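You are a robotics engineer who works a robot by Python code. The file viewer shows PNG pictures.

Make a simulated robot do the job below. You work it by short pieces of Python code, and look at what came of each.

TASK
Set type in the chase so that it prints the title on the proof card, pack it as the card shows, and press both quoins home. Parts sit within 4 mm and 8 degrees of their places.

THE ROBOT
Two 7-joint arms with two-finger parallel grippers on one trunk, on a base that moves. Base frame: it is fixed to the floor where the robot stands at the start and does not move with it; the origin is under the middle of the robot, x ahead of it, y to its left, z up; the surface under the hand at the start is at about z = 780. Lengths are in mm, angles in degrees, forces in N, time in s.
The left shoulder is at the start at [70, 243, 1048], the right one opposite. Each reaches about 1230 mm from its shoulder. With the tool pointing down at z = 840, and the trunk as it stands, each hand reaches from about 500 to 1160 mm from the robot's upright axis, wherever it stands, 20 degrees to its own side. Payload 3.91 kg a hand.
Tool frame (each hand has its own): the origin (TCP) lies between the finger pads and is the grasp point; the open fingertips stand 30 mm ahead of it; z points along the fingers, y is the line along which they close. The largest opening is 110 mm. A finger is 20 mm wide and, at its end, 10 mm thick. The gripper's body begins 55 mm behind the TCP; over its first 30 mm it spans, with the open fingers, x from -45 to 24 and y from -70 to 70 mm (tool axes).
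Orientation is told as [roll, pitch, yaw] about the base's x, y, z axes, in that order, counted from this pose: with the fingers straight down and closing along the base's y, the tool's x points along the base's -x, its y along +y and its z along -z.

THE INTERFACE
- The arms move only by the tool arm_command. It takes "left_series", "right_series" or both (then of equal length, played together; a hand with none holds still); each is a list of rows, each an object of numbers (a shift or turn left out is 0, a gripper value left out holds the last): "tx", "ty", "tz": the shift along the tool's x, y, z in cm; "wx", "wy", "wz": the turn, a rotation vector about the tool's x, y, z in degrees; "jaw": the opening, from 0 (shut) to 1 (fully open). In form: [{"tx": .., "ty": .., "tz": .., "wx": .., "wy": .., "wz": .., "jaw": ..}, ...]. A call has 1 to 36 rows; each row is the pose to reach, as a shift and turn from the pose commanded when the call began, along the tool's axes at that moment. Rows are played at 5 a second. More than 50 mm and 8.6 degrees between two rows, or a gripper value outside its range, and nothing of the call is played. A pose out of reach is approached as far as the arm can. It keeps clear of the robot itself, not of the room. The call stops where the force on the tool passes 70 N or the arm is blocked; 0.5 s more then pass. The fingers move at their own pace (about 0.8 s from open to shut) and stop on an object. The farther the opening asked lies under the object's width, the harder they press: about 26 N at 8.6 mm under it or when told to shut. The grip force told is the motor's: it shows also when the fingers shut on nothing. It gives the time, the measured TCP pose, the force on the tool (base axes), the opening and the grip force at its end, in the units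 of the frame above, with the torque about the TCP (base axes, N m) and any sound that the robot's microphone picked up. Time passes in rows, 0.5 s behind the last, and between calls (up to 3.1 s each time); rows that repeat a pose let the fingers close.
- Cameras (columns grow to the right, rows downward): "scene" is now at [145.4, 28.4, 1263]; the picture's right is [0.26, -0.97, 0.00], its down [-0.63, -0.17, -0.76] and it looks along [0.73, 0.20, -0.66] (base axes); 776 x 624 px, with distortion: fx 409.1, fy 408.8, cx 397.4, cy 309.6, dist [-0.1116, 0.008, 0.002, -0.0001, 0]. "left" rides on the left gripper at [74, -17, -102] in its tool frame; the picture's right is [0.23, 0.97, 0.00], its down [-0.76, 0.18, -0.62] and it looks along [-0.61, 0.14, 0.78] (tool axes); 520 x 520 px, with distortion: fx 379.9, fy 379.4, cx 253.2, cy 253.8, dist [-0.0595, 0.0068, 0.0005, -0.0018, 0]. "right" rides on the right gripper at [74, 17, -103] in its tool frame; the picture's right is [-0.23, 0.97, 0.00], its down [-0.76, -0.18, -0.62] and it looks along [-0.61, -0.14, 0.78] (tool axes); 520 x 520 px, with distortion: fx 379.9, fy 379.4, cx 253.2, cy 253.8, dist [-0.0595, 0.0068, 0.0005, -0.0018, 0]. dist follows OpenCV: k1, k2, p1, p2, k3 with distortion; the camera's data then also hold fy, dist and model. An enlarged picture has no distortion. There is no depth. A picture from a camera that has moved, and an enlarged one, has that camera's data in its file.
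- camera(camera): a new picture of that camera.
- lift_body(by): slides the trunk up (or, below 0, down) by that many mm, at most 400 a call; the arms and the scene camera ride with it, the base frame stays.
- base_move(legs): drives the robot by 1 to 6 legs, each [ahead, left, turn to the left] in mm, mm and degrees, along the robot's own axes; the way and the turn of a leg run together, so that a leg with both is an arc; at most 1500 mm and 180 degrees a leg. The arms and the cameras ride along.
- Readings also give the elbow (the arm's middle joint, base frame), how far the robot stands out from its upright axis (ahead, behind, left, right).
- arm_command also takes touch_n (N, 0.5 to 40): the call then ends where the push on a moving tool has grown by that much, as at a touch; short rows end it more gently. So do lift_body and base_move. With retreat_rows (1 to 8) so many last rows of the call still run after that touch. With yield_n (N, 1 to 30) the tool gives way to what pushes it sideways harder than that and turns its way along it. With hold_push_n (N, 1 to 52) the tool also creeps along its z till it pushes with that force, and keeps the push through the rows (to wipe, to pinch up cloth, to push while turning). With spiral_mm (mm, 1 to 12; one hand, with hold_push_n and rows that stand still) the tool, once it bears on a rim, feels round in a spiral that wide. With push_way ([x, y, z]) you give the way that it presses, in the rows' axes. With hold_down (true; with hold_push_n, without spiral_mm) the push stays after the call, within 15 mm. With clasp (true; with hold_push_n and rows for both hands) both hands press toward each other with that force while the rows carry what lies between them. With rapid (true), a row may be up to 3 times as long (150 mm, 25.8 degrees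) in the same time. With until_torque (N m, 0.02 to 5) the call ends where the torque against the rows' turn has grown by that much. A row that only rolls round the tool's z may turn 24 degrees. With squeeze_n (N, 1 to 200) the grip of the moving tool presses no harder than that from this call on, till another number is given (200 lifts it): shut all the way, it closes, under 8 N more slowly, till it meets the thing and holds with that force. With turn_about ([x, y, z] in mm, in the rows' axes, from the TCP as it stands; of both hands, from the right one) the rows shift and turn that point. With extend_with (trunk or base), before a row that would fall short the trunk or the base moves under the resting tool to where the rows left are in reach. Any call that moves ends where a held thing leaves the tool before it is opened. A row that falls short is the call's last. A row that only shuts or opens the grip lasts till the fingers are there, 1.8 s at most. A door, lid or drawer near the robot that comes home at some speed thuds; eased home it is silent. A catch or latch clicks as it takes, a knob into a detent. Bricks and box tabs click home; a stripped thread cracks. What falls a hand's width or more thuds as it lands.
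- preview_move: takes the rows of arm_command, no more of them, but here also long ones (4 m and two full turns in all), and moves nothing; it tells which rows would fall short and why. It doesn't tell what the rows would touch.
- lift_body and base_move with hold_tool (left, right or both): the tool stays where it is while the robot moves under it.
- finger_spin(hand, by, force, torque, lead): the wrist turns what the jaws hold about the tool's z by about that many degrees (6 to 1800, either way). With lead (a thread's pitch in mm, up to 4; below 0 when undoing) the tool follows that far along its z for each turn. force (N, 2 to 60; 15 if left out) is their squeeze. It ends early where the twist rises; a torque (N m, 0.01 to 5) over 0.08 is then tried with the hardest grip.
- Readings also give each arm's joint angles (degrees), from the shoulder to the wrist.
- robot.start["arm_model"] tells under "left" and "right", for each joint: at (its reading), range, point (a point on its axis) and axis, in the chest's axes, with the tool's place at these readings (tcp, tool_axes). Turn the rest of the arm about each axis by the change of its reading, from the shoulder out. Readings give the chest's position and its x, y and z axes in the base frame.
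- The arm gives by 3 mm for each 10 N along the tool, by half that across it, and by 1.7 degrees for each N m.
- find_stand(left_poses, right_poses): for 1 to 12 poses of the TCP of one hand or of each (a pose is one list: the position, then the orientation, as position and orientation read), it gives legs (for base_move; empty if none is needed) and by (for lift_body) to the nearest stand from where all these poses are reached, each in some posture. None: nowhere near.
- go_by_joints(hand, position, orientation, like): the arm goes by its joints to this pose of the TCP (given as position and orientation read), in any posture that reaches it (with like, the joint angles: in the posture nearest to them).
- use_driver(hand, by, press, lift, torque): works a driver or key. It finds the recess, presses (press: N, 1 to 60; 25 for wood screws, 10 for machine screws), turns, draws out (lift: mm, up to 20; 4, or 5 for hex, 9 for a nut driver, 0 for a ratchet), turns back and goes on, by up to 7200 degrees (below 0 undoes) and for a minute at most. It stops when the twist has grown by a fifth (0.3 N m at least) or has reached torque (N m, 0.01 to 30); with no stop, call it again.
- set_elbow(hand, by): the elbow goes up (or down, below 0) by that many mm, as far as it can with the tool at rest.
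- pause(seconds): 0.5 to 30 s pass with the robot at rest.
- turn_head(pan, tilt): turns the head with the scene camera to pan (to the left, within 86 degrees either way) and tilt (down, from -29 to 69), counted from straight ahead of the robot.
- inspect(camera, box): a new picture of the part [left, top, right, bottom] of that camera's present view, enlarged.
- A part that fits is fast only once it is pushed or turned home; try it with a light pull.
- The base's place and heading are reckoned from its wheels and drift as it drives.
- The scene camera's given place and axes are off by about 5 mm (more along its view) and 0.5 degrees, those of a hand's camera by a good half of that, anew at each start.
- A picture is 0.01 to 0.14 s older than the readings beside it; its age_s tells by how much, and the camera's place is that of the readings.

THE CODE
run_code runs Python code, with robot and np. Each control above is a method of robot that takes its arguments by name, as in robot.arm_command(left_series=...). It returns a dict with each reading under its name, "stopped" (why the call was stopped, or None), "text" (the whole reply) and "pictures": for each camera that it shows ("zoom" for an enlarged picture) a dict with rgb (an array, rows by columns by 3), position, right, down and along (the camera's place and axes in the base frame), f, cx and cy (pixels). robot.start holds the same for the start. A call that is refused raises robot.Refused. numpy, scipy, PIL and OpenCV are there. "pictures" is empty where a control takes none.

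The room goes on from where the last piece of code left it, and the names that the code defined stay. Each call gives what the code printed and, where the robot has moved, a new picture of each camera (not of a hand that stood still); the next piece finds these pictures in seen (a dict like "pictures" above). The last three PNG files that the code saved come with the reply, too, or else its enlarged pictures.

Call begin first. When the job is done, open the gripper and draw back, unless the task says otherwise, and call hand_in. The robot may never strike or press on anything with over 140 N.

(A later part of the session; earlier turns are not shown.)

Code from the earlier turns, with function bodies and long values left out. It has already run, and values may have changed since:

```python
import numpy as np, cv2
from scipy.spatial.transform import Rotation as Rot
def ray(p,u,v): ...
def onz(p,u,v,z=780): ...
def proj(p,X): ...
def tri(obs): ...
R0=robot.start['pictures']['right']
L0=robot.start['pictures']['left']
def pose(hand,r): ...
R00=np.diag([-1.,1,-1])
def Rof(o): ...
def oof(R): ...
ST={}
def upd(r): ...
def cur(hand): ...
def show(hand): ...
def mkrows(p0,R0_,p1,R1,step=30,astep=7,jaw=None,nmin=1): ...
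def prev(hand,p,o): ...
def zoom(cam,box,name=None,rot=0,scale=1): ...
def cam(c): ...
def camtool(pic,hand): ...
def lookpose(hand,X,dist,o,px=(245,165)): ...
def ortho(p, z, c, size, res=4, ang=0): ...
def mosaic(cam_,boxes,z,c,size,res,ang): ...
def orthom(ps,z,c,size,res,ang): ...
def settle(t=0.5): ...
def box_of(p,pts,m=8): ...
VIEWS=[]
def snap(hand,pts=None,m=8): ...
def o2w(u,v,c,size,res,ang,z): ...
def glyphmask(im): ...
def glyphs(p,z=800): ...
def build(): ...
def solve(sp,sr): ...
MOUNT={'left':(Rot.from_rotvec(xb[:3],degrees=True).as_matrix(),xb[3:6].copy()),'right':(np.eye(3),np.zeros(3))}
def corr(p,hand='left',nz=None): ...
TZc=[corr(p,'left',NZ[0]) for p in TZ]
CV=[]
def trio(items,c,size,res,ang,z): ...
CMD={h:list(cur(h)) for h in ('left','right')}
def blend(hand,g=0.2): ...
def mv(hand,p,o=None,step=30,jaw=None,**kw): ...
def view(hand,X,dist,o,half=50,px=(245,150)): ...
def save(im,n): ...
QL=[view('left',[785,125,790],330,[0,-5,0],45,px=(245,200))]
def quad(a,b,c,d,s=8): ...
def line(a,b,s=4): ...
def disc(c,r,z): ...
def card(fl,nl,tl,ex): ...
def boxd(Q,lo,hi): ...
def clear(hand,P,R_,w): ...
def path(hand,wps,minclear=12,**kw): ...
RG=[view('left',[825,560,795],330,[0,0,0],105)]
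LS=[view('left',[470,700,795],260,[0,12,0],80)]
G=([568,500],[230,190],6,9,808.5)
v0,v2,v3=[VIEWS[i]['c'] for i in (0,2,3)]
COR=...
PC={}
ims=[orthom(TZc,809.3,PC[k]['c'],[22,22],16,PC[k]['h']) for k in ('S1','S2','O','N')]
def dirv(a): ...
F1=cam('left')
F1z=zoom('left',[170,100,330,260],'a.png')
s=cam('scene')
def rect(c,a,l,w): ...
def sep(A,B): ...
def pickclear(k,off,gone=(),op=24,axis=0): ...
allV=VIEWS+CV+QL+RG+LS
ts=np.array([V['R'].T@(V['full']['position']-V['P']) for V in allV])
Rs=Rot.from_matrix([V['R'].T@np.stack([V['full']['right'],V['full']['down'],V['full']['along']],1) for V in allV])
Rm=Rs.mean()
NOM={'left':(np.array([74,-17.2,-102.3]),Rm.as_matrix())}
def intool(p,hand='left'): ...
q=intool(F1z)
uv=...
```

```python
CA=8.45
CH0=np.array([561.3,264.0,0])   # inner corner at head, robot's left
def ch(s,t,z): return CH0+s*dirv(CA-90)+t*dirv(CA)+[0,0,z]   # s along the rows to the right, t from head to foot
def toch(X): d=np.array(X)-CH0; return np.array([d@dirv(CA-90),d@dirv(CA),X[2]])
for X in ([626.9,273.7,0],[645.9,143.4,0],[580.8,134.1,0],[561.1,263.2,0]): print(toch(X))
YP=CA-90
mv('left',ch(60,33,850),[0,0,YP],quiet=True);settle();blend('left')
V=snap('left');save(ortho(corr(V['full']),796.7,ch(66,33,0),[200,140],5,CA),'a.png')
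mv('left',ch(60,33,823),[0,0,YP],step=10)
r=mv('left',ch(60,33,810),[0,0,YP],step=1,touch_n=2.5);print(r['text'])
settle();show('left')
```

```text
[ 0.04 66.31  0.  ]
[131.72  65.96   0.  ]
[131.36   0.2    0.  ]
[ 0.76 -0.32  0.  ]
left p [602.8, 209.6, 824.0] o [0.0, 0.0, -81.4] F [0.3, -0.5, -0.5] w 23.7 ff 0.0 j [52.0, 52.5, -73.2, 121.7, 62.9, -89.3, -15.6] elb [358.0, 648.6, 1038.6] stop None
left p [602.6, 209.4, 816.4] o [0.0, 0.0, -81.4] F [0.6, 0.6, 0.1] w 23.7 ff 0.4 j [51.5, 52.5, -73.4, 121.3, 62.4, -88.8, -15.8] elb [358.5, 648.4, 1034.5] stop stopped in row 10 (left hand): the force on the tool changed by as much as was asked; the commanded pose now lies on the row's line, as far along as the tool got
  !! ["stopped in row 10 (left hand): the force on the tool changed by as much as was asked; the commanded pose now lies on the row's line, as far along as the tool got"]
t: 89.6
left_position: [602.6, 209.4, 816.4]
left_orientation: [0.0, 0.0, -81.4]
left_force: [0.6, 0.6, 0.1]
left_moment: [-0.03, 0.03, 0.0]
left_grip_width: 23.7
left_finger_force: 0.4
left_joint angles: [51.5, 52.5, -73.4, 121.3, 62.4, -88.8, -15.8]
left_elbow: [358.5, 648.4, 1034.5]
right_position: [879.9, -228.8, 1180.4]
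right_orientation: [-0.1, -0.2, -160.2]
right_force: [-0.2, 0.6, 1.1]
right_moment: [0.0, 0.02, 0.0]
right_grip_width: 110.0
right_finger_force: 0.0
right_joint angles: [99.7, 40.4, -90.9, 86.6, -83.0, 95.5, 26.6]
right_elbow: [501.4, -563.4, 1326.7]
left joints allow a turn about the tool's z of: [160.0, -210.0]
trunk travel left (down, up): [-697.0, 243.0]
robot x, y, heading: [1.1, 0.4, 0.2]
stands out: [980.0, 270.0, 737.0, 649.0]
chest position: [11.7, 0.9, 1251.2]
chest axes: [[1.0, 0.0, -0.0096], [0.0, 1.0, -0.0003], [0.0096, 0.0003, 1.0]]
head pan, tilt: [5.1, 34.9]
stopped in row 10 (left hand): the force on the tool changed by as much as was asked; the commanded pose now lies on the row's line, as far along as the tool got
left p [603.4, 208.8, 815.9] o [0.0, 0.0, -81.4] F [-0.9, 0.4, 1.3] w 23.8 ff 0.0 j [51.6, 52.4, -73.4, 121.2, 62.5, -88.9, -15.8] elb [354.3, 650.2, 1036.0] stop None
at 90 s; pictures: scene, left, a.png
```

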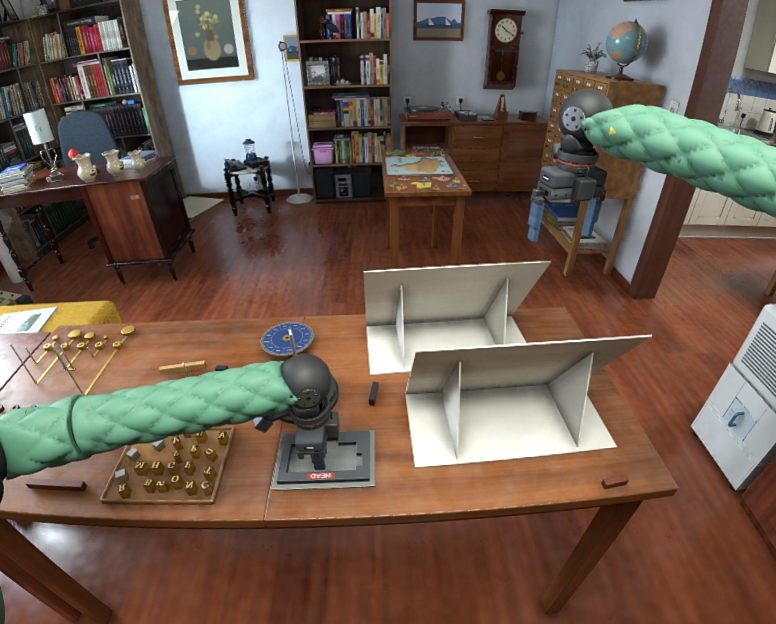

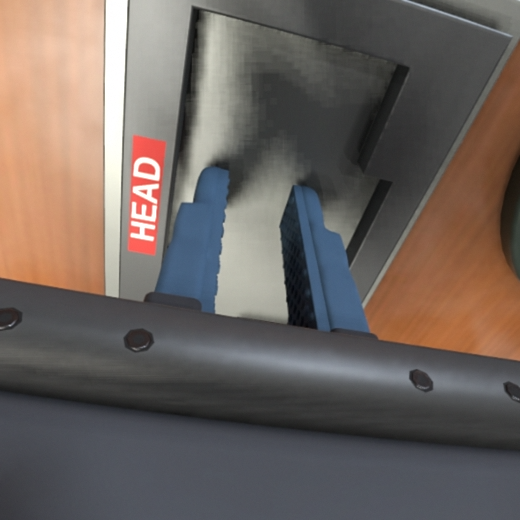

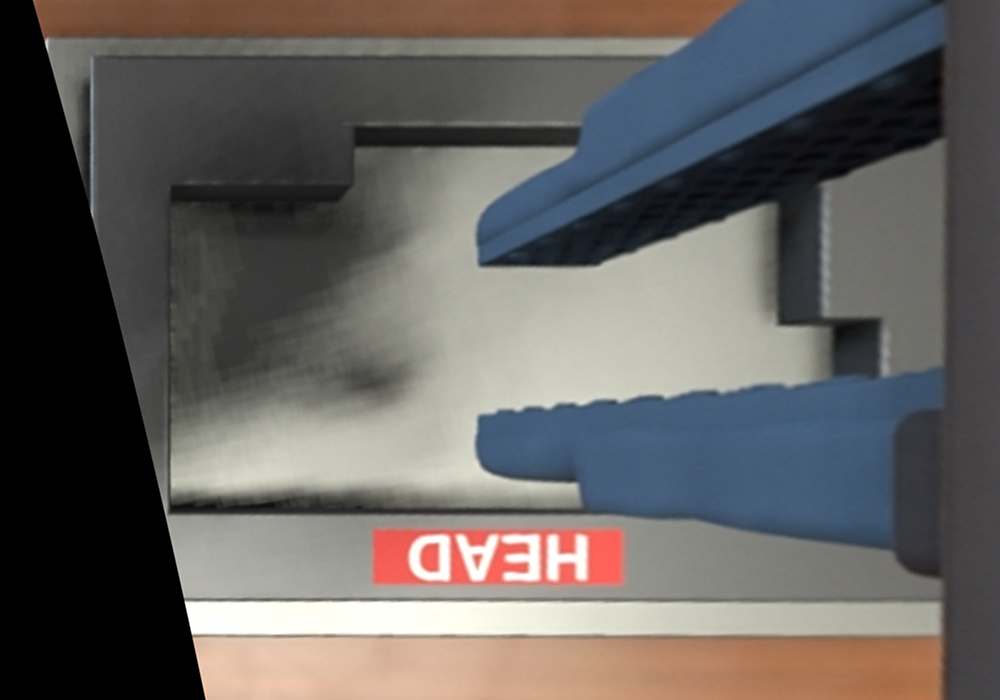

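```python
H='left'
mv(H,ch(60,33,880),[0,0,YP],step=15,quiet=True)
def inworld(p,hand='left'):
    q=intool(p,hand);P,R_=CMD[hand]
    q['position']=P+R_@q['position']
    for k in('right','down','along'): q[k]=R_@q[k]
    return q
def shot(pts,m=6,hand='left'):
    full=dict(F1 if hand=='left' else FR1);q=inworld(full,hand)
    b=box_of(q,pts,m)
    if b[2]-b[0]<90: 
        c=np.clip([(b[0]+b[2])/2,(b[1]+b[3])/2],45,475);b=[c[0]-45,c[1]-45,c[0]+45,c[1]+45]
    return inworld(zoom(hand,b),hand)
def around(c,r): c=np.array(c,float);return [c+[r,0,0],c-[r,0,0],c+[0,r,0],c-[0,r,0]]
def w2o(X,c,size,res,ang):
    d=np.atleast_2d(X)[:,:2]-np.array(c)[:2]
    return np.stack([int(size[0]*res)/2-d@dirv(ang+90)[:2]*res,int(size[1]*res)/2-d@dirv(ang)[:2]*res],1)
def draw(im,poly,c,size,res,ang,col=(0,255,0),closed=True):
    cv2.polylines(im,[np.round(w2o(poly,c,size,res,ang)*16).astype(np.int32)],closed,col,1,cv2.LINE_AA,4)
def yel(im):
    f=im.astype('f');g=f[...,1];ref=np.percentile(g,97)
    return (np.clip((g/ref-0.62)/0.2,0,1)*np.clip((g/(f[...,0]+1)-0.66)/0.08,0,1)*np.clip((g-f[...,2])/30,0,1)).astype('f')
TM={}
for k in PC:
    if not k.startswith('sp'):
        im=orthom(TZc,809.4,PC[k]['c'],[20,20],10,PC[k]['h']);y=yel(im)
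        m=np.zeros_like(y);hw=int((PC[k]['w']/2+0.8)*10);m[20:180,max(0,100-hw):100+hw]=1
        TM[k]=y*m
def top(k): return 806.0 if k.startswith('sp') else 809.4
def measure(p,k,c,h,z,rng=6,arng=8):
    c=np.array([c[0],c[1],z],float);S=20+2*rng
    if k.startswith('sp'):
        im=ortho(p,z,c,[S+4,S+4],10,h).astype('f')
        sat=(im[...,0]-im[...,2])/(im.sum(2)/3+1)
        m=(np.abs(sat)<0.17).astype('f')*np.clip(im.sum(2)/3/np.median(im[130:190,130:190].sum(2)/3),0,1.0)
        src=m[20:-20,20:-20];T=np.zeros((200,200),'f');T[13:187,26:174]=1
    else:
        src=yel(ortho(p,z,c,[S,S],10,h));T=TM[k]
    src=cv2.GaussianBlur(src,(0,0),1.5);best=(-2,)
    for a in np.arange(-arng,arng+.01,0.5):
        Tr=cv2.GaussianBlur(cv2.warpAffine(T,cv2.getRotationMatrix2D((100,100),a,1),(200,200)),(0,0),1.5)
        r=cv2.matchTemplate(src,Tr,cv2.TM_CCOEFF_NORMED);_,mx,_,loc=cv2.minMaxLoc(r)
        if mx>best[0]: best=(mx,a,loc)
    mx,a,loc=best
    return o2w(loc[0]+100,loc[1]+100,c,[S,S],10,h,z),h+a,mx
def panel(p,z,c,ang,rects=(),size=(44,44),res=10,polys=()):
    im=np.ascontiguousarray(ortho(p,z,c,size,res,ang))
    for i,r in enumerate(rects): draw(im,r,c,size,res,ang,(0,255,0) if i==0 else (255,0,255))
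    for r in polys: draw(im,r,c,size,res,ang,(0,255,255))
    return im
def fingers(P,yaw,op):
    return [rect(np.array(P)+s*dirv(yaw+90)*(op/2+5.3),yaw+90,10.6,20) for s in(1,-1)]
def wrap(a): return (a+180)%360-180
def yawnow(): return oof(CMD[H][1])[2]
def travel(P,yaw,jaw=None,zs=885,step=35):
    # up, across (yaw unwrapped within -205..125), down
    p0=CMD[H][0];y0=YAW[0];P=np.array(P,float)
    wps=[]
    if p0[2]<zs-1: wps.append(([p0[0],p0[1],zs],None,20))
    a=np.array([p0[0],p0[1],max(zs,p0[2])]);b=np.array([P[0],P[1],max(zs,P[2])])
    if abs(yaw-y0)>150:
        wps.append(((a+b)/2,[0,0,(yaw+y0)/2],step,jaw));path(H,wps,quiet=True);wps=[]
    wps.append((b,[0,0,yaw],step,jaw))
    if P[2]<b[2]: wps.append((P,[0,0,yaw],15))
    r=path(H,wps,quiet=True);YAW[0]=yaw
    settle();blend(H,0.25);return r
YAW=[YP]
def hover(k,yaw,off,op,cross=False):
    # off: grip centre = piece centre - off*tool_x
    q=PC[k];tx=-dirv(yaw)
    P=q['c']*[1,1,0]-off*tx+[0,0,top(k)+30+10]
    travel(P,yaw,jaw=op)
    p=shot(around(q['c'],26))
    c,h,sc=measure(p,k,q['c'],q['h'],top(k))
    print(k,'seen shift',c[:2]-q['c'][:2],'dh',round(h-q['h'],1),'score',round(sc,2))
    yaw2=yaw+(h-q['h']);P2=c*[1,1,0]+off*dirv(yaw2)
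    im=panel(p,top(k)-(0 if k.startswith('sp') else 1.2),c,yaw+90,[rect(c,h,17.6,q['w'])]+fingers(P2,yaw2,op),size=(60,60),res=9)
    return dict(k=k,c=c,h=h,yaw=yaw2,P=P2,im=im,op=op,sc=sc,off=off)
hv=hover('sp2',PC['sp2']['h']-360-90,3.3,26)
save(hv['im'],'a.png');show(H)
```

```text
sp2 seen shift [-0.35  2.39] dh 0.0 score 0.95
left p [559.6, 587.0, 847.1] o [0.2, 0.2, -106.2] F [-0.2, 0.1, 0.7] w 26.2 ff 0.0 j [45.8, 87.0, -68.6, 114.6, 77.5, -69.8, -76.8] elb [122.5, 783.6, 1219.3] stop None
at 96 s; pictures: scene, left, a.png
```

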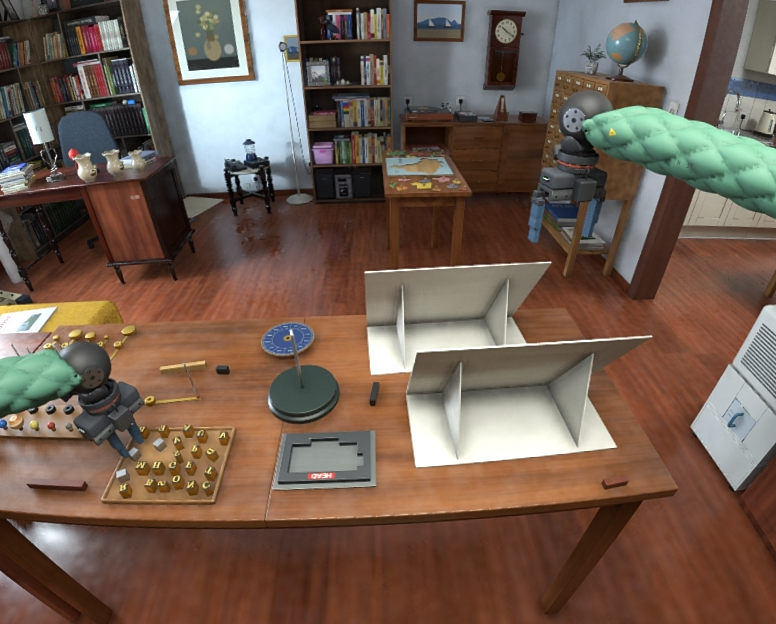

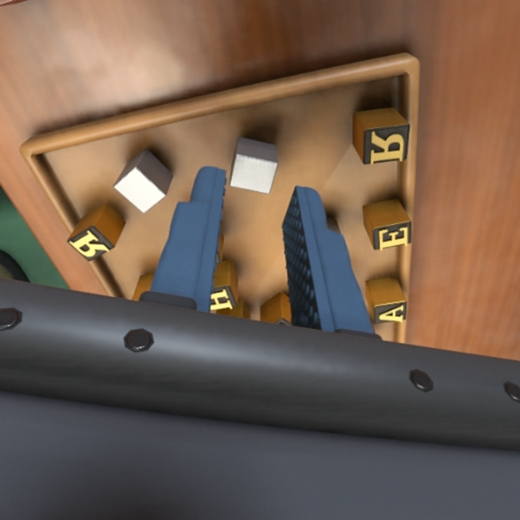

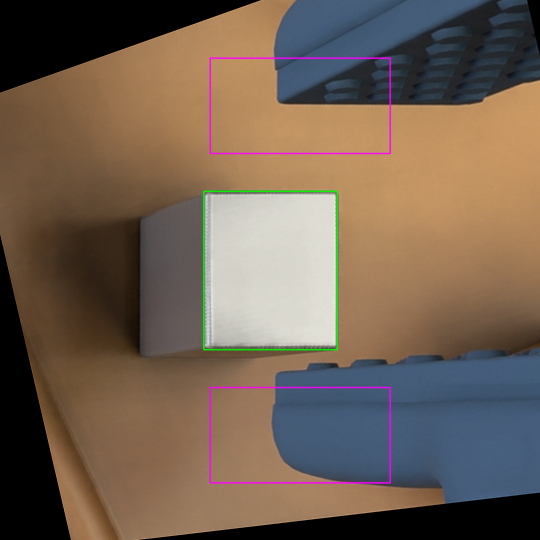

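```python
HELD={}
def grab(hv,ztip=799.0,sq=15,lift=32):
    P=hv['P'];o=[0,0,hv['yaw']];z0=CMD[H][0][2]
    path(H,[([P[0],P[1],z0],o,10)],quiet=True,hold=1,g=0.1);YAW[0]=hv['yaw']
    r=path(H,[([P[0],P[1],ztip+30],o,4)],touch_n=4,quiet=True,g=0.1)
    if r['stopped']:
        show(H);mv(H,CMD[H][0]+[0,0,15],None,quiet=True);raise Exception('touched on the way down')
    r=path(H,[([P[0],P[1],ztip+30],o,4,0)],hold=5,squeeze_n=sq,quiet=True,g=0.0)
    print('  gripped w',ST[H+'_grip_width'],'ff',ST[H+'_finger_force'],'F',ST[H+'_force'])
    zg=CMD[H][0][2]
    r=path(H,[([P[0],P[1],ztip+30+8],o,4),([P[0],P[1],ztip+30+lift],o,12)],quiet=True,g=0.1)
    k=hv['k'];HELD.clear();HELD.update(k=k,dz=zg-top(k),off=hv['off'],dh=hv['h']-hv['yaw'],ox=hv['off'],oy=0.0)
def heldpose():
    P,R_=CMD[H];yaw=yawnow()
    return P+R_@np.array([HELD['ox'],HELD['oy'],HELD['dz']]),yaw+HELD['dh']
def seeheld(p=None):
    c,h=heldpose()
    if p is None: p=shot(around(c,22))
    c2,h2,sc=measure(p,HELD['k'],c,h,c[2],rng=4,arng=4)
    P,R_=CMD[H];d=R_.T@(c2-P)
    print('  held',HELD['k'],'in tool',d,'dh',round(wrap(h2-h),1),'score',round(sc,2),'w',ST[H+'_grip_width'])
    if sc>0.7: HELD.update(ox=d[0],oy=d[1]);HELD['tw']=wrap(h2-h)
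    return panel(p,c2[2]-(0 if HELD['k'].startswith('sp') else 1.2),c2,yawnow()+90,[rect(c2,h2,17.6,PC[HELD['k']]['w'])],size=(40,60),res=9)
INNER=np.array([ch(s,t,0) for s,t in[(0,0),(131.8,0),(131.8,9.6),(143.6,9.6),(143.6,39.2),(131.8,39.2),(131.8,66.1),(94.9,66.1),(94.9,77.9),(37,77.9),(37,66.1),(0,66.1)]])
def tcpfor(s,t,zbot,yaw):
    # TCP pose so that the held piece's centre is at (s,t) with its foot at zbot
    R_=Rof([0,0,yaw]);c=ch(s,t,zbot+top(HELD['k'])-786)
    return c-R_@np.array([HELD['ox'],HELD['oy'],HELD['dz']])
def overplace(s,t,yaw=YP,zbot=813,name='a.png',back=30):
    travel(tcpfor(s,t,zbot,yaw),yaw)
    i1=seeheld()
    c=ch(s-8,t+4,800)
    p=shot(around(c,42),2)
    w=PC[HELD['k']]['w'];tr=rect(ch(s,t,0),CA,17.6,w)
    i2=panel(p,796.7,c,CA,[],size=(70,60),res=9,polys=[INNER])
    i3=panel(p,808.2,c,CA,[tr],size=(70,60),res=9)
    save(np.hstack([i1,i2,i3]),name);return p
grab(hv)
p=overplace(7.4+2,9+1.5)
```

```text
gripped w 17.6 ff 14.8 F [-0.2, -0.3, 0.6]
  held sp2 in tool [ 0.   0.8 23. ] dh 4.0 score 0.4 w 17.6
at 105 s; pictures: scene, left, a.png
```

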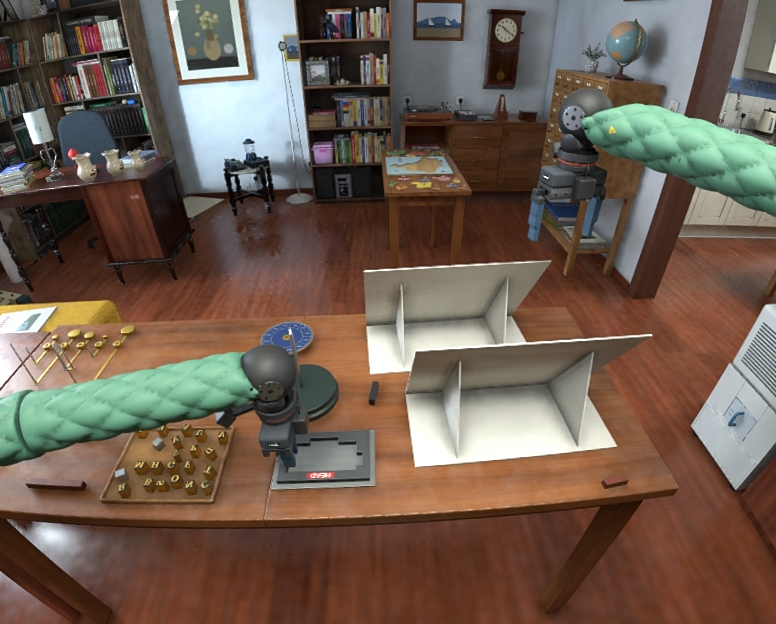

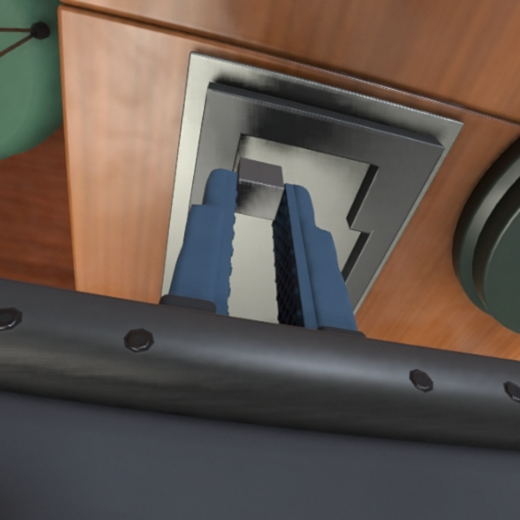

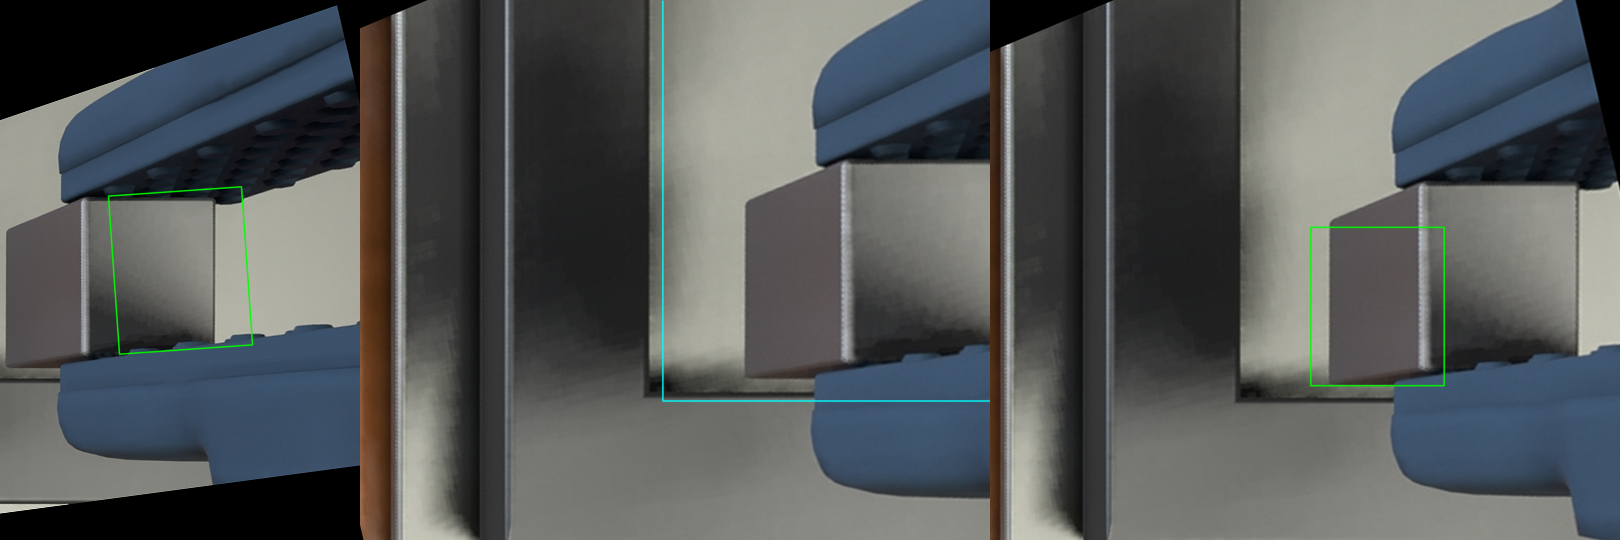

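```python
def campose(p,hand='left'):
    t,Rc=NOM[hand];Rw=np.stack([p['right'],p['down'],p['along']],1);u,_,vt=np.linalg.svd(Rw);R_=u@vt@Rc.T
    return p['position']-R_@t,R_
print('CMD',CMD[H][0],oof(CMD[H][1]))
for i in range(3):
    settle();pp=cam(H);a,b=campose(pp);print(cur(H)[0],oof(cur(H)[1]),'cam',a,oof(b))
for i in range(4):
    mv(H,CMD[H][0]+[0,0,1 if i%2==0 else -1],None,quiet=True,g=0);pp=cam(H);a,b=campose(pp);print('d',cur(H)[0]-CMD[H][0],oof(cur(H)[1]),'cam',a-CMD[H][0],oof(b))
```

```text
CMD [573.32 253.01 855.65] [  0.     0.   -81.53]
[572.9 252.9 855.1] [  0.    0.  -81.5] cam [573.87 251.02 857.06] [  0.04  -0.04 -81.47]
[572.9 252.9 855.1] [  0.    0.  -81.5] cam [573.86 251.01 857.06] [  0.04  -0.04 -81.48]
[572.9 252.9 855.1] [  0.    0.  -81.5] cam [573.86 251.01 857.06] [  0.04  -0.04 -81.48]
d [-1.42 -0.21  1.25] [  0.    0.  -81.5] cam [-0.18 -1.88  1.11] [ -0.03   0.02 -81.39]
d [-0.02 -1.91  0.85] [  0.    0.  -81.5] cam [-0.09 -2.12  1.15] [  0.07   0.02 -81.53]
d [0.88 0.09 0.35] [  0.    0.  -81.5] cam [ 0.47 -0.08  1.43] [  0.05   0.02 -81.46]
d [ 0.28 -1.21  0.85] [  0.    0.  -81.5] cam [-0.52 -1.31  0.79] [  0.06   0.06 -81.45]
at 109 s; pictures: scene
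```

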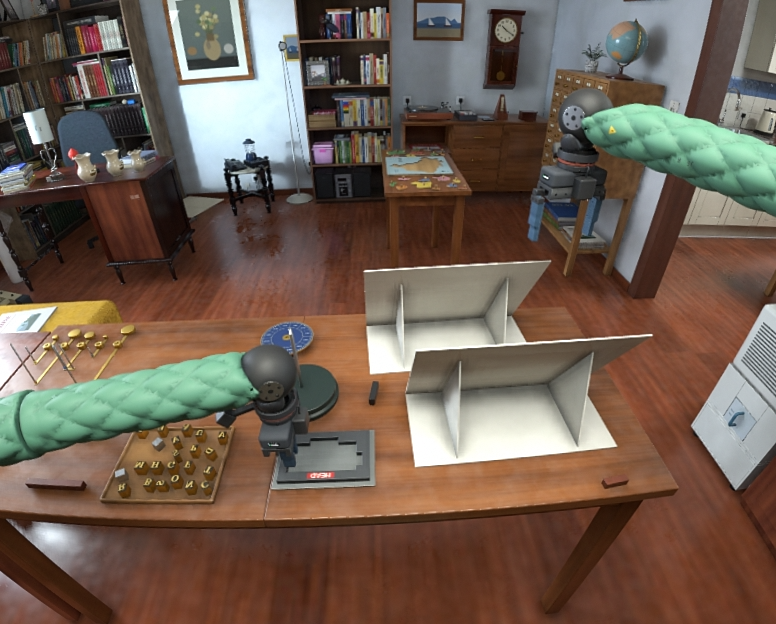

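```python
def touchmove(P,step=1.0,n=2.0,hand='left',**kw):
    p0,R_=CMD[hand];P=np.array(P,float)
    r=path(hand,[(P,None,step)],touch_n=n,quiet=True,g=0,**kw)
    if r['stopped']:
        u=(P-p0)/np.linalg.norm(P-p0);m=[cur(hand)[0]];settle();m.append(cur(hand)[0]);m.append(campose(cam(hand),hand)[0])
        CMD[hand]=[p0+u*((np.mean(m,0)-p0)@u),R_]
    return bool(r['stopped'])
_p2=path
def path(hand,wps,**kw):
    import io,contextlib
    buf=io.StringIO()
    with contextlib.redirect_stdout(buf): r=_p2(hand,wps,**kw)
    t=buf.getvalue().replace("the force on the tool changed by as much as was asked; the commanded pose now lies on the row's line, as far along as the tool got",'touch')
    if t: print(t,end='')
    return r
HELD.update(ox=3.5,oy=0.1)
def lower(s,t,yaw=None):
    yaw=YAW[0] if yaw is None else yaw
    path(H,[(tcpfor(s,t,812,yaw),[0,0,yaw],10)],quiet=True,g=0)
    if touchmove(tcpfor(s,t,790,yaw),4,3): print('  EARLY TOUCH at foot z',heldpose()[0][2]-top(HELD['k'])+786);return False
    hit=touchmove(tcpfor(s,t,783,yaw),0.8,2)
    zb=heldpose()[0][2]-top(HELD['k'])+786
    print('  floor touch',hit,'foot z',round(zb,1),'F',ST[H+'_force']);return hit
def lookplace(name='a.png',back=8,res=10):
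    c,h=heldpose();zt=c[2]-top(HELD['k'])+786   # foot height in my frame
    cc=c-back*dirv(CA-90)
    p=shot(around(cc,36),2)
    i2=panel(p,zt+10.7,cc,CA,[],size=(64,50),res=res,polys=[INNER])
    i3=panel(p,c[2]-(0 if HELD['k'].startswith('sp') else 1.2),cc,CA,[rect(c,h,17.6,PC[HELD['k']]['w'])],size=(64,50),res=res)
    if name: save(np.hstack([i2,i3]),name)
    print('  piece at',toch(c));return p
lower(8.4,11)
p=lookplace()
```

```text
!! ["stopped in row 7 (left hand): touch"]
  floor touch True foot z 786.9 F [-0.2, -0.4, 0.2]
  piece at [  8.4   11.   806.85]
at 114 s; pictures: scene, left, a.png
```

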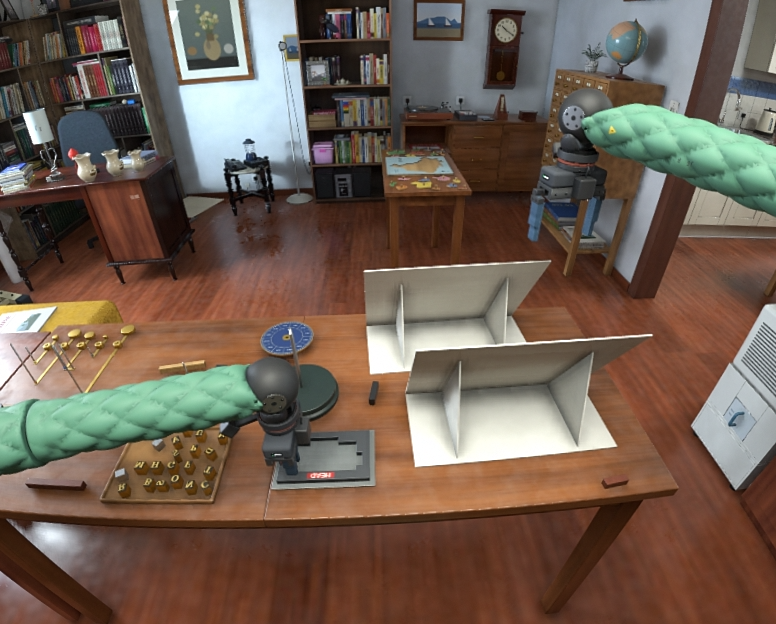

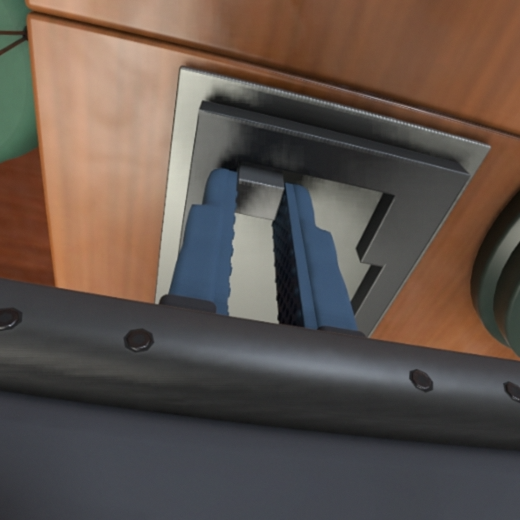

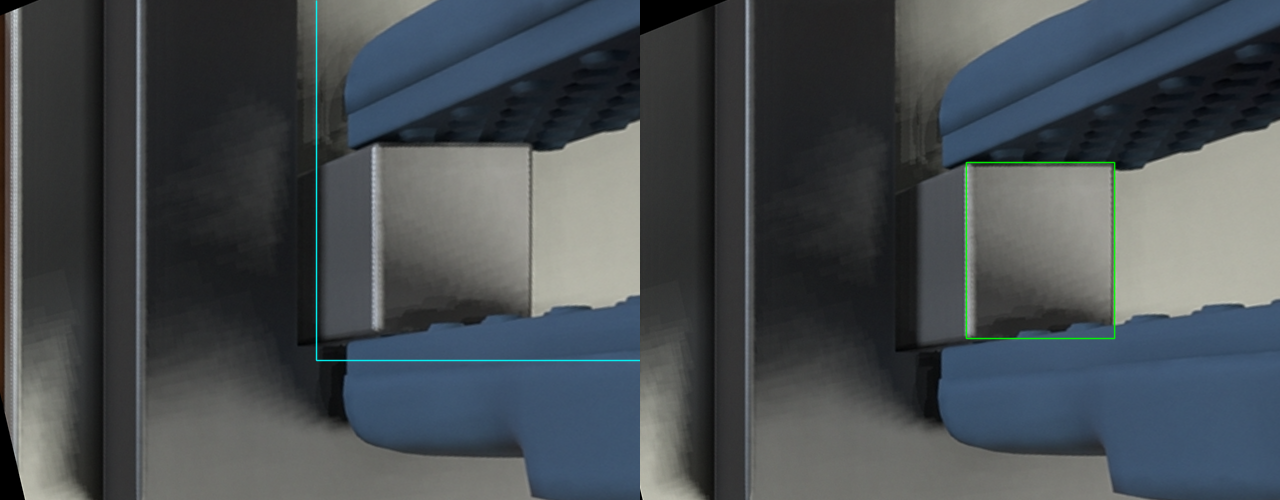

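```python
def slide(ds,dt,dz=0,step=0.7,hold=2):
    P=CMD[H][0]+ds*dirv(CA-90)+dt*dirv(CA)+[0,0,dz]
    path(H,[(P,None,step)],hold=hold,quiet=True,g=0)
    F=np.array(ST[H+'_force']);print('  slide',ds,dt,dz,'F(s,t,z)',np.array([F@dirv(CA-90),F@dirv(CA),F[2]]))
slide(0,-0.9);slide(-2.8,0)
p=lookplace()
```

```text
slide 0 -0.9 0 F(s,t,z) [ 0.51  0.03 -0.4 ]
  slide -2.8 0 0 F(s,t,z) [ 0.58 -0.19 -0.5 ]
  piece at [  5.6   10.1  806.85]
at 116 s; pictures: scene, a.png
```

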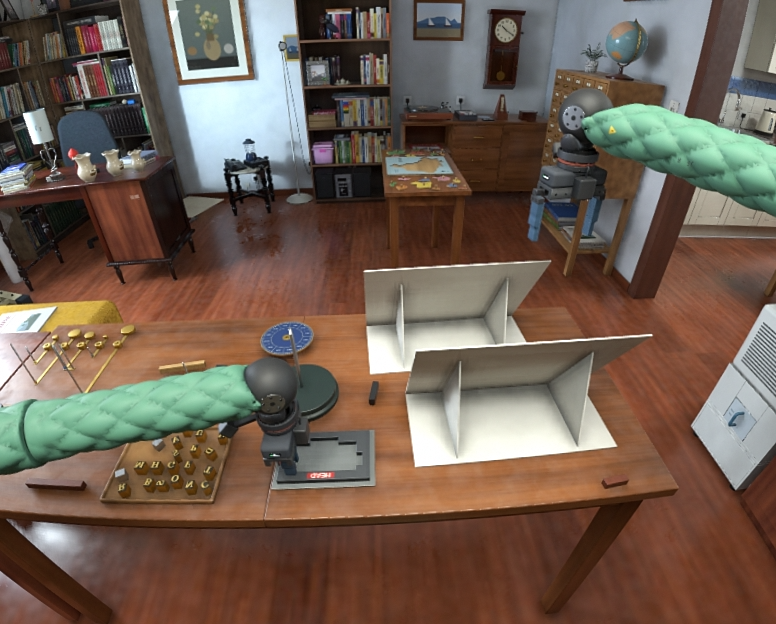

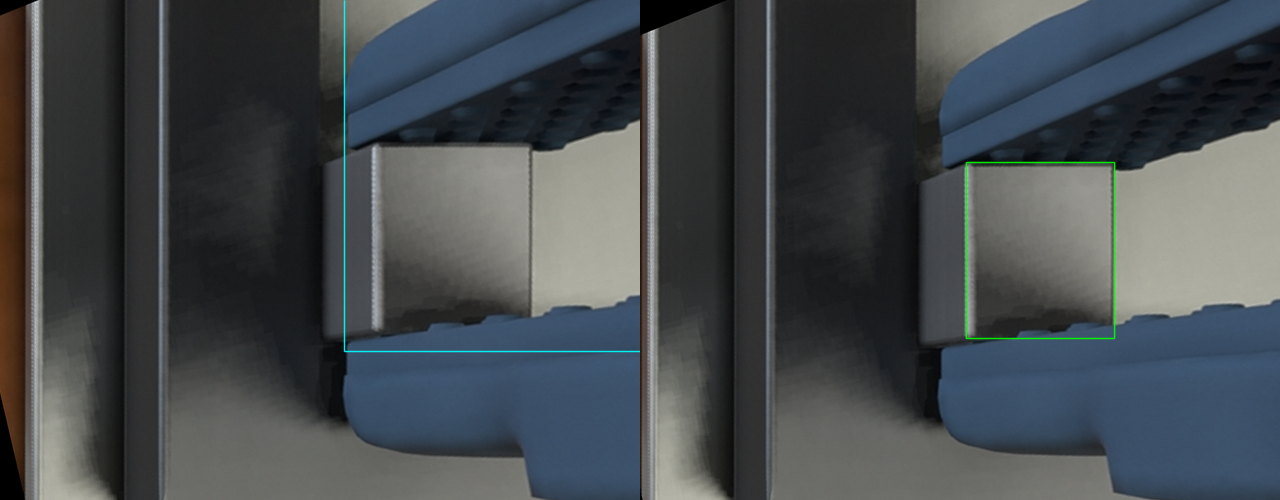

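```python
slide(0,-0.7,hold=3);slide(-0.8,0,hold=3)
p=lookplace('a.png')
def release(op=22,up=26):
    P=CMD[H][0].copy()
    path(H,[(P,None,5,op)],hold=3,quiet=True,g=0)
    print('  open w',ST[H+'_grip_width'],'F',ST[H+'_force'])
    path(H,[(P+[0,0,12],None,4),(P+[0,0,up],None,10)],quiet=True,g=0.2)
cplace=heldpose()[0]
release()
p=shot(around(cplace,36),2)
save(np.hstack([panel(p,797.3,cplace,CA,[],size=(64,50),polys=[INNER]),panel(p,806.8,cplace,CA,[rect(cplace,CA,17.6,14.8)],size=(64,50))]),'b.png')
```

```text
slide 0 -0.7 0 F(s,t,z) [-0.32  3.28  0.4 ]
  slide -0.8 0 0 F(s,t,z) [ 0.66  2.43 -1.2 ]
  piece at [  4.8    9.4  806.85]
  open w 21.6 F [1.3, -0.3, -0.6]
at 121 s; pictures: scene, left, a.png, b.png
```

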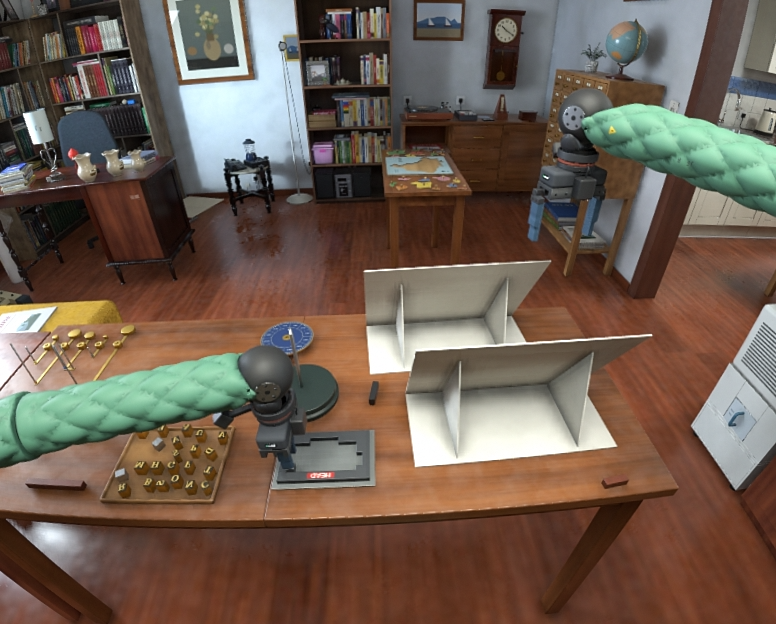

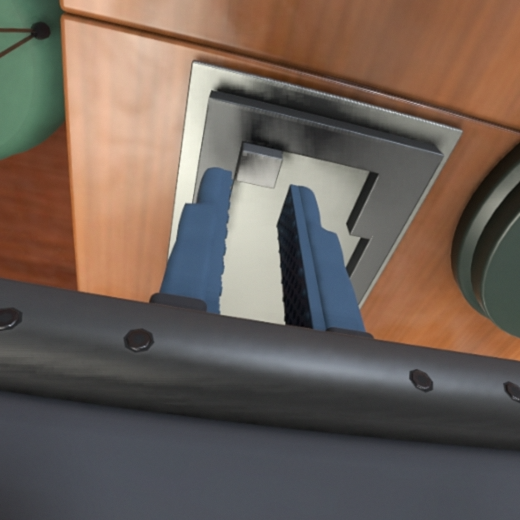

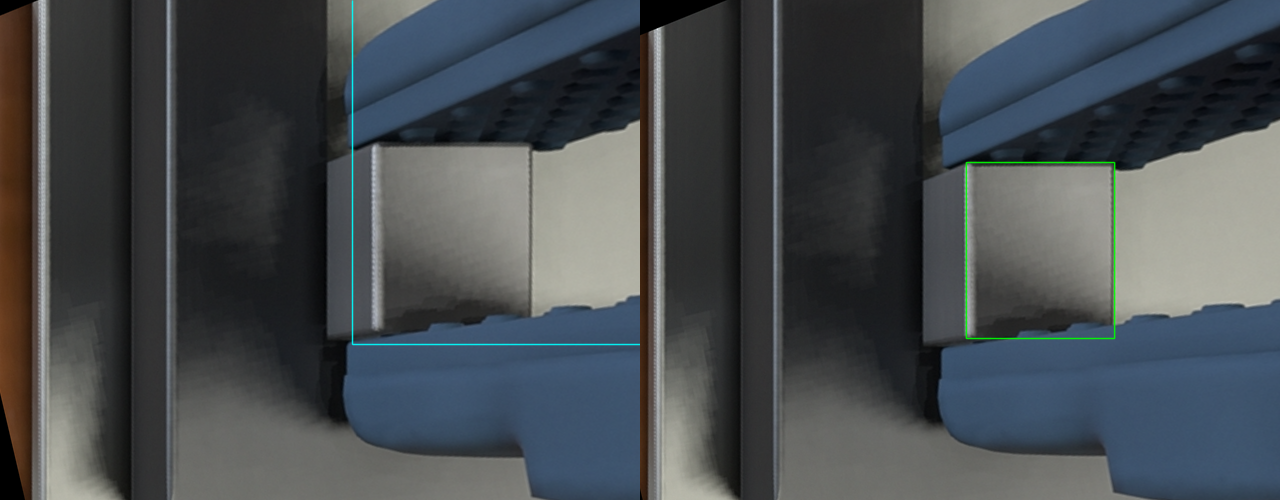

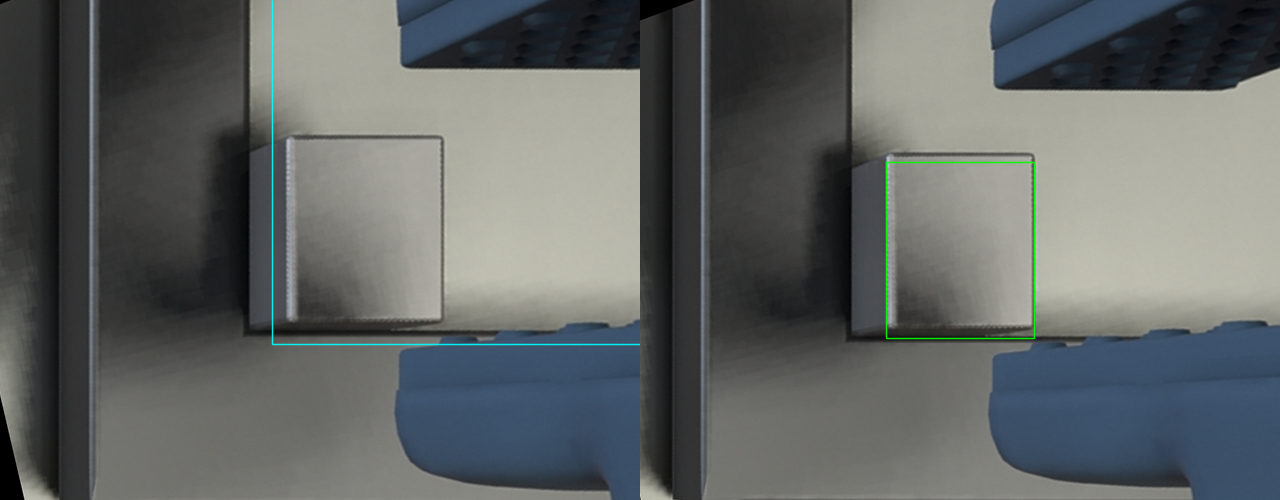

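```python
CH0=CH0-1.7*dirv(CA-90)+1.0*dirv(CA)
INNER=np.array([ch(s,t,0) for s,t in[(0,0),(131.8,0),(131.8,9.6),(143.6,9.6),(143.6,39.2),(131.8,39.2),(131.8,66.1),(94.9,66.1),(94.9,77.9),(37,77.9),(37,66.1),(0,66.1)]])
GONE=['sp2']
def fclear(k,yaw,off,op):
    q=PC[k];P=q['c']+off*dirv(yaw);out=(99,None)
    for F in fingers(P,yaw,op):
        for j,o in PC.items():
            if j==k or j in GONE: continue
            d=sep(F,rect(o['c'],o['h'],17.8,o['w']+0.2))
            if d<out[0]: out=(round(float(d),1),j)
    return out
def stage(c,h):
    k=HELD['k'];yaw=h-HELD['dh'];yaw=(yaw+200)%360-200
    assert -200<yaw<125,yaw
    def tp(zb):
        R_=Rof([0,0,yaw]);return np.array([c[0],c[1],zb+top(k)-786])-R_@np.array([HELD['ox'],HELD['oy'],HELD['dz']])
    travel(tp(815),yaw)
    if touchmove(tp(790),4,3): raise Exception('early touch')
    hit=touchmove(tp(783),0.8,2);print('  staged',k,hit,heldpose()[0],ST[H+'_grip_width'])
    PC[k]['c']=np.array([c[0],c[1],PC[k]['c'][2]]);PC[k]['h']=h
    release(ST[H+'_grip_width']+6)
k='T';yaw=PC[k]['h']-180;print(yaw,fclear(k,yaw,0,21))
hv=hover(k,yaw,0,21);save(hv['im'],'a.png')
```

```text
-5.10135228025689 (9.5, 'C')
T seen shift [-0.08  0.21] dh 0.0 score 1.0
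at 125 s; pictures: scene, left, a.png
```

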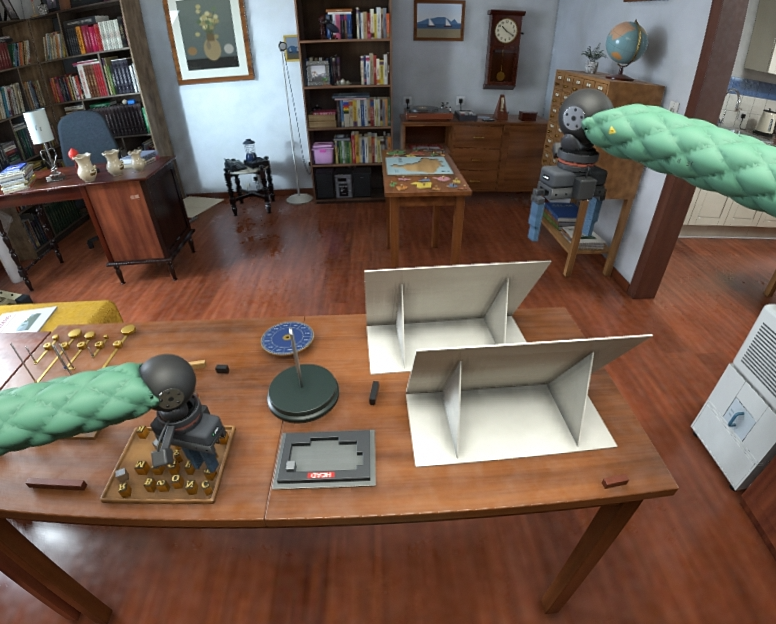

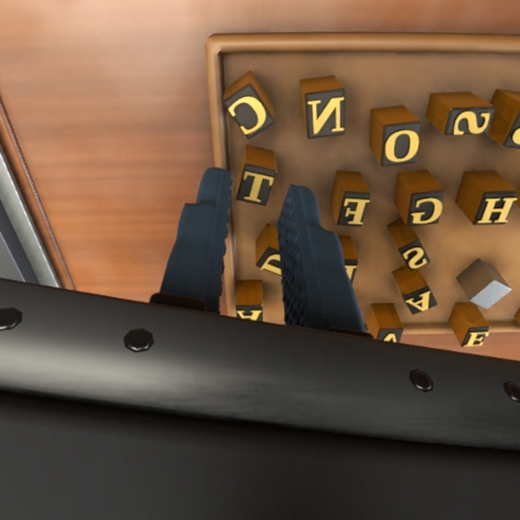

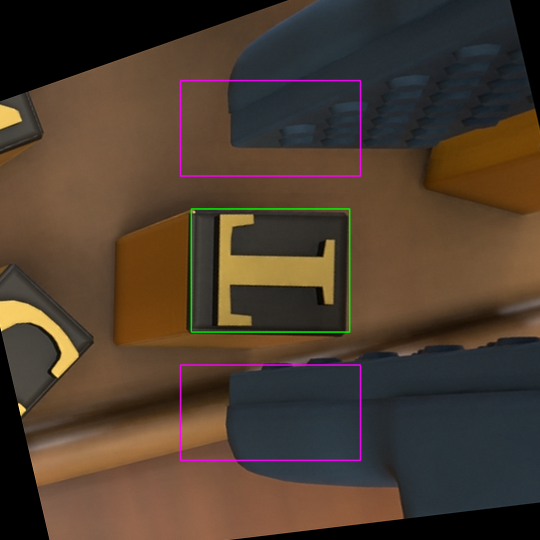

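```python
SPA=(560,588)
grab(hv);stage(SPA,188.5)
def direct(k,op=23,extra=0.7,flip=False):
    off=10+extra-PC[k]['w']/2
    yaw=(PC[k]['h']+90+200)%360-200
    if flip: yaw=(yaw+180+200)%360-200;off=-off
    print(k,'yaw',round(yaw,1),'off',round(off,1),'clear',fclear(k,yaw,off,op))
    return hover(k,yaw,off,op)
hv=direct('C');save(hv['im'],'a.png')
```

```text
gripped w 13.2 ff 14.7 F [0.0, -0.1, 1.5]
  !! ["stopped in row 7 (left hand): touch"]
  staged T True [560.02 588.03 810.66] 13.2
  open w 19.3 F [0.0, -0.2, -0.4]
C yaw -46.4 off 4.4 clear (6.6, 'N')
C seen shift [1.28 0.25] dh 0.5 score 0.96
at 144 s; pictures: scene, left, a.png
```

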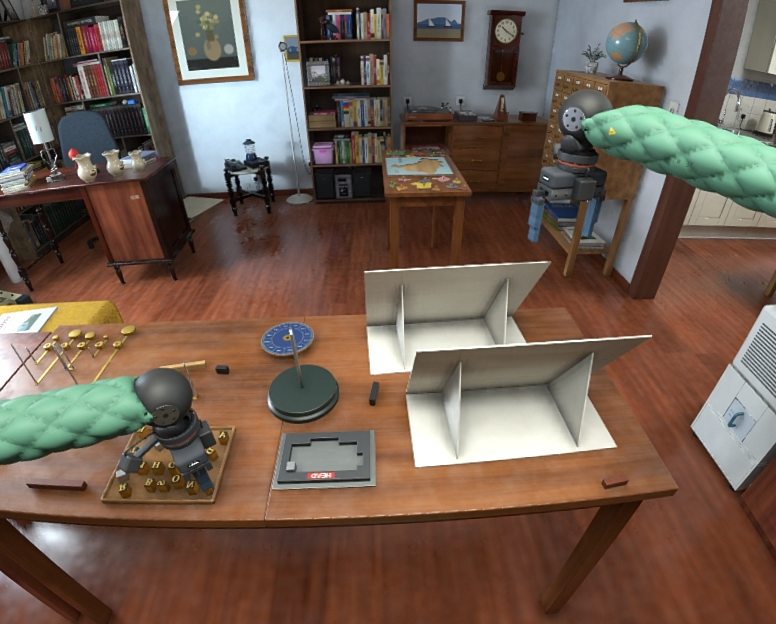

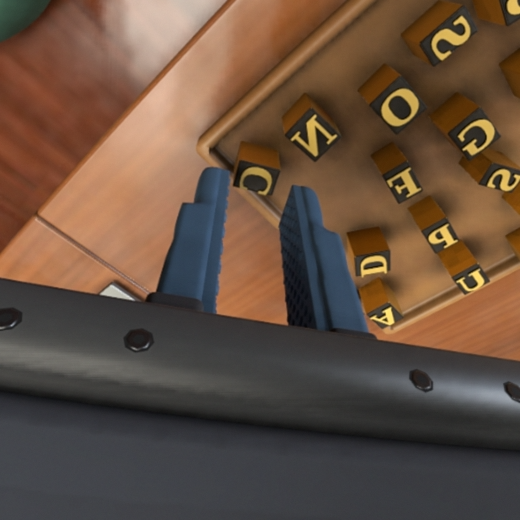

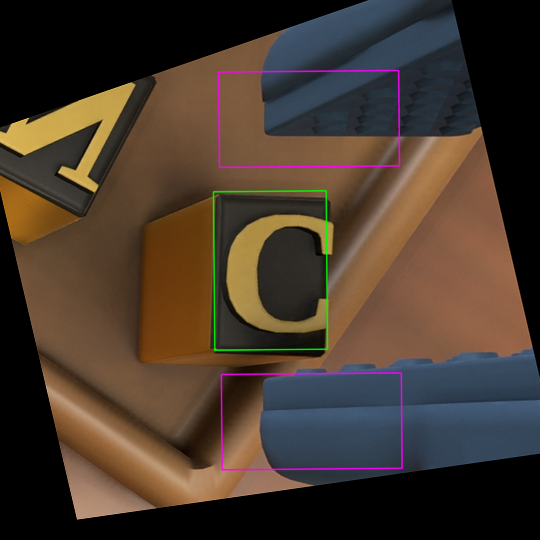

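```python
WID=dict(sp=14.8,C=12.6,A=14.7,N=14.7,T=13.7,O=14.7,S=10.8,D=13.7,E=12.7,R=14.7)
def wid(k): return WID['sp'] if k.startswith('sp') else WID[k[0]]
ROW={1:[('sp2',7.4)],2:[]}
def nexts(row,k):
    if not ROW[row]: return wid(k)/2
    j,s=ROW[row][-1];return s+wid(j)/2+wid(k)/2+0.1
def sdir(ds,dt): return ds*dirv(CA-90)+dt*dirv(CA)
def approach(row,t,yaw=YP,gs=3,gt=2):
    k=HELD['k'];s=nexts(row,k)
    travel(tcpfor(s+gs,t+gt,815,yaw),yaw)
    im=seeheld()
    ok=lower(s+gs,t+gt,yaw)
    return s,ok
def snug(maxt=4.5,maxs=6,backt=0.25):
    a=heldpose()[0]
    h1=touchmove(CMD[H][0]+sdir(0,-maxt),0.5,2) if maxt else None
    if maxt: path(H,[(CMD[H][0]+sdir(0,backt),None,1)],quiet=True,g=0)
    h2=touchmove(CMD[H][0]+sdir(-maxs,0),0.5,2)
    F=np.array(ST[H+'_force'])
    print('  snug',h1,h2,'moved',(toch(heldpose()[0])-toch(a))[:2],'now',toch(heldpose()[0]),'F',np.array([F@dirv(CA-90),F@dirv(CA),F[2]]))
grab(hv);GONE.append('C')
s,ok=approach(1,8.9)
if ok:
    lookplace('a.png');snug();lookplace('b.png')
```

```text
gripped w 17.0 ff 15.0 F [-0.1, -0.4, 2.8]
  held C in tool [ 0.44  0.6  19.6 ] dh 4.0 score -0.03 w 17.0
  !! ["stopped in row 6 (left hand): touch"]
  floor touch True foot z 787.6 F [0.0, -0.4, -0.8]
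  piece at [ 24.2   10.9  811.05]
  !! ["stopped in row 5 (left hand): touch"]
  !! ["stopped in row 4 (left hand): touch"]
  snug True True moved [-0.67 -1.95] now [ 23.53   8.95 811.05] F [1.64 0.16 0.8 ]
  piece at [ 23.53   8.95 811.05]
at 161 s; pictures: scene, left, a.png, b.png
```

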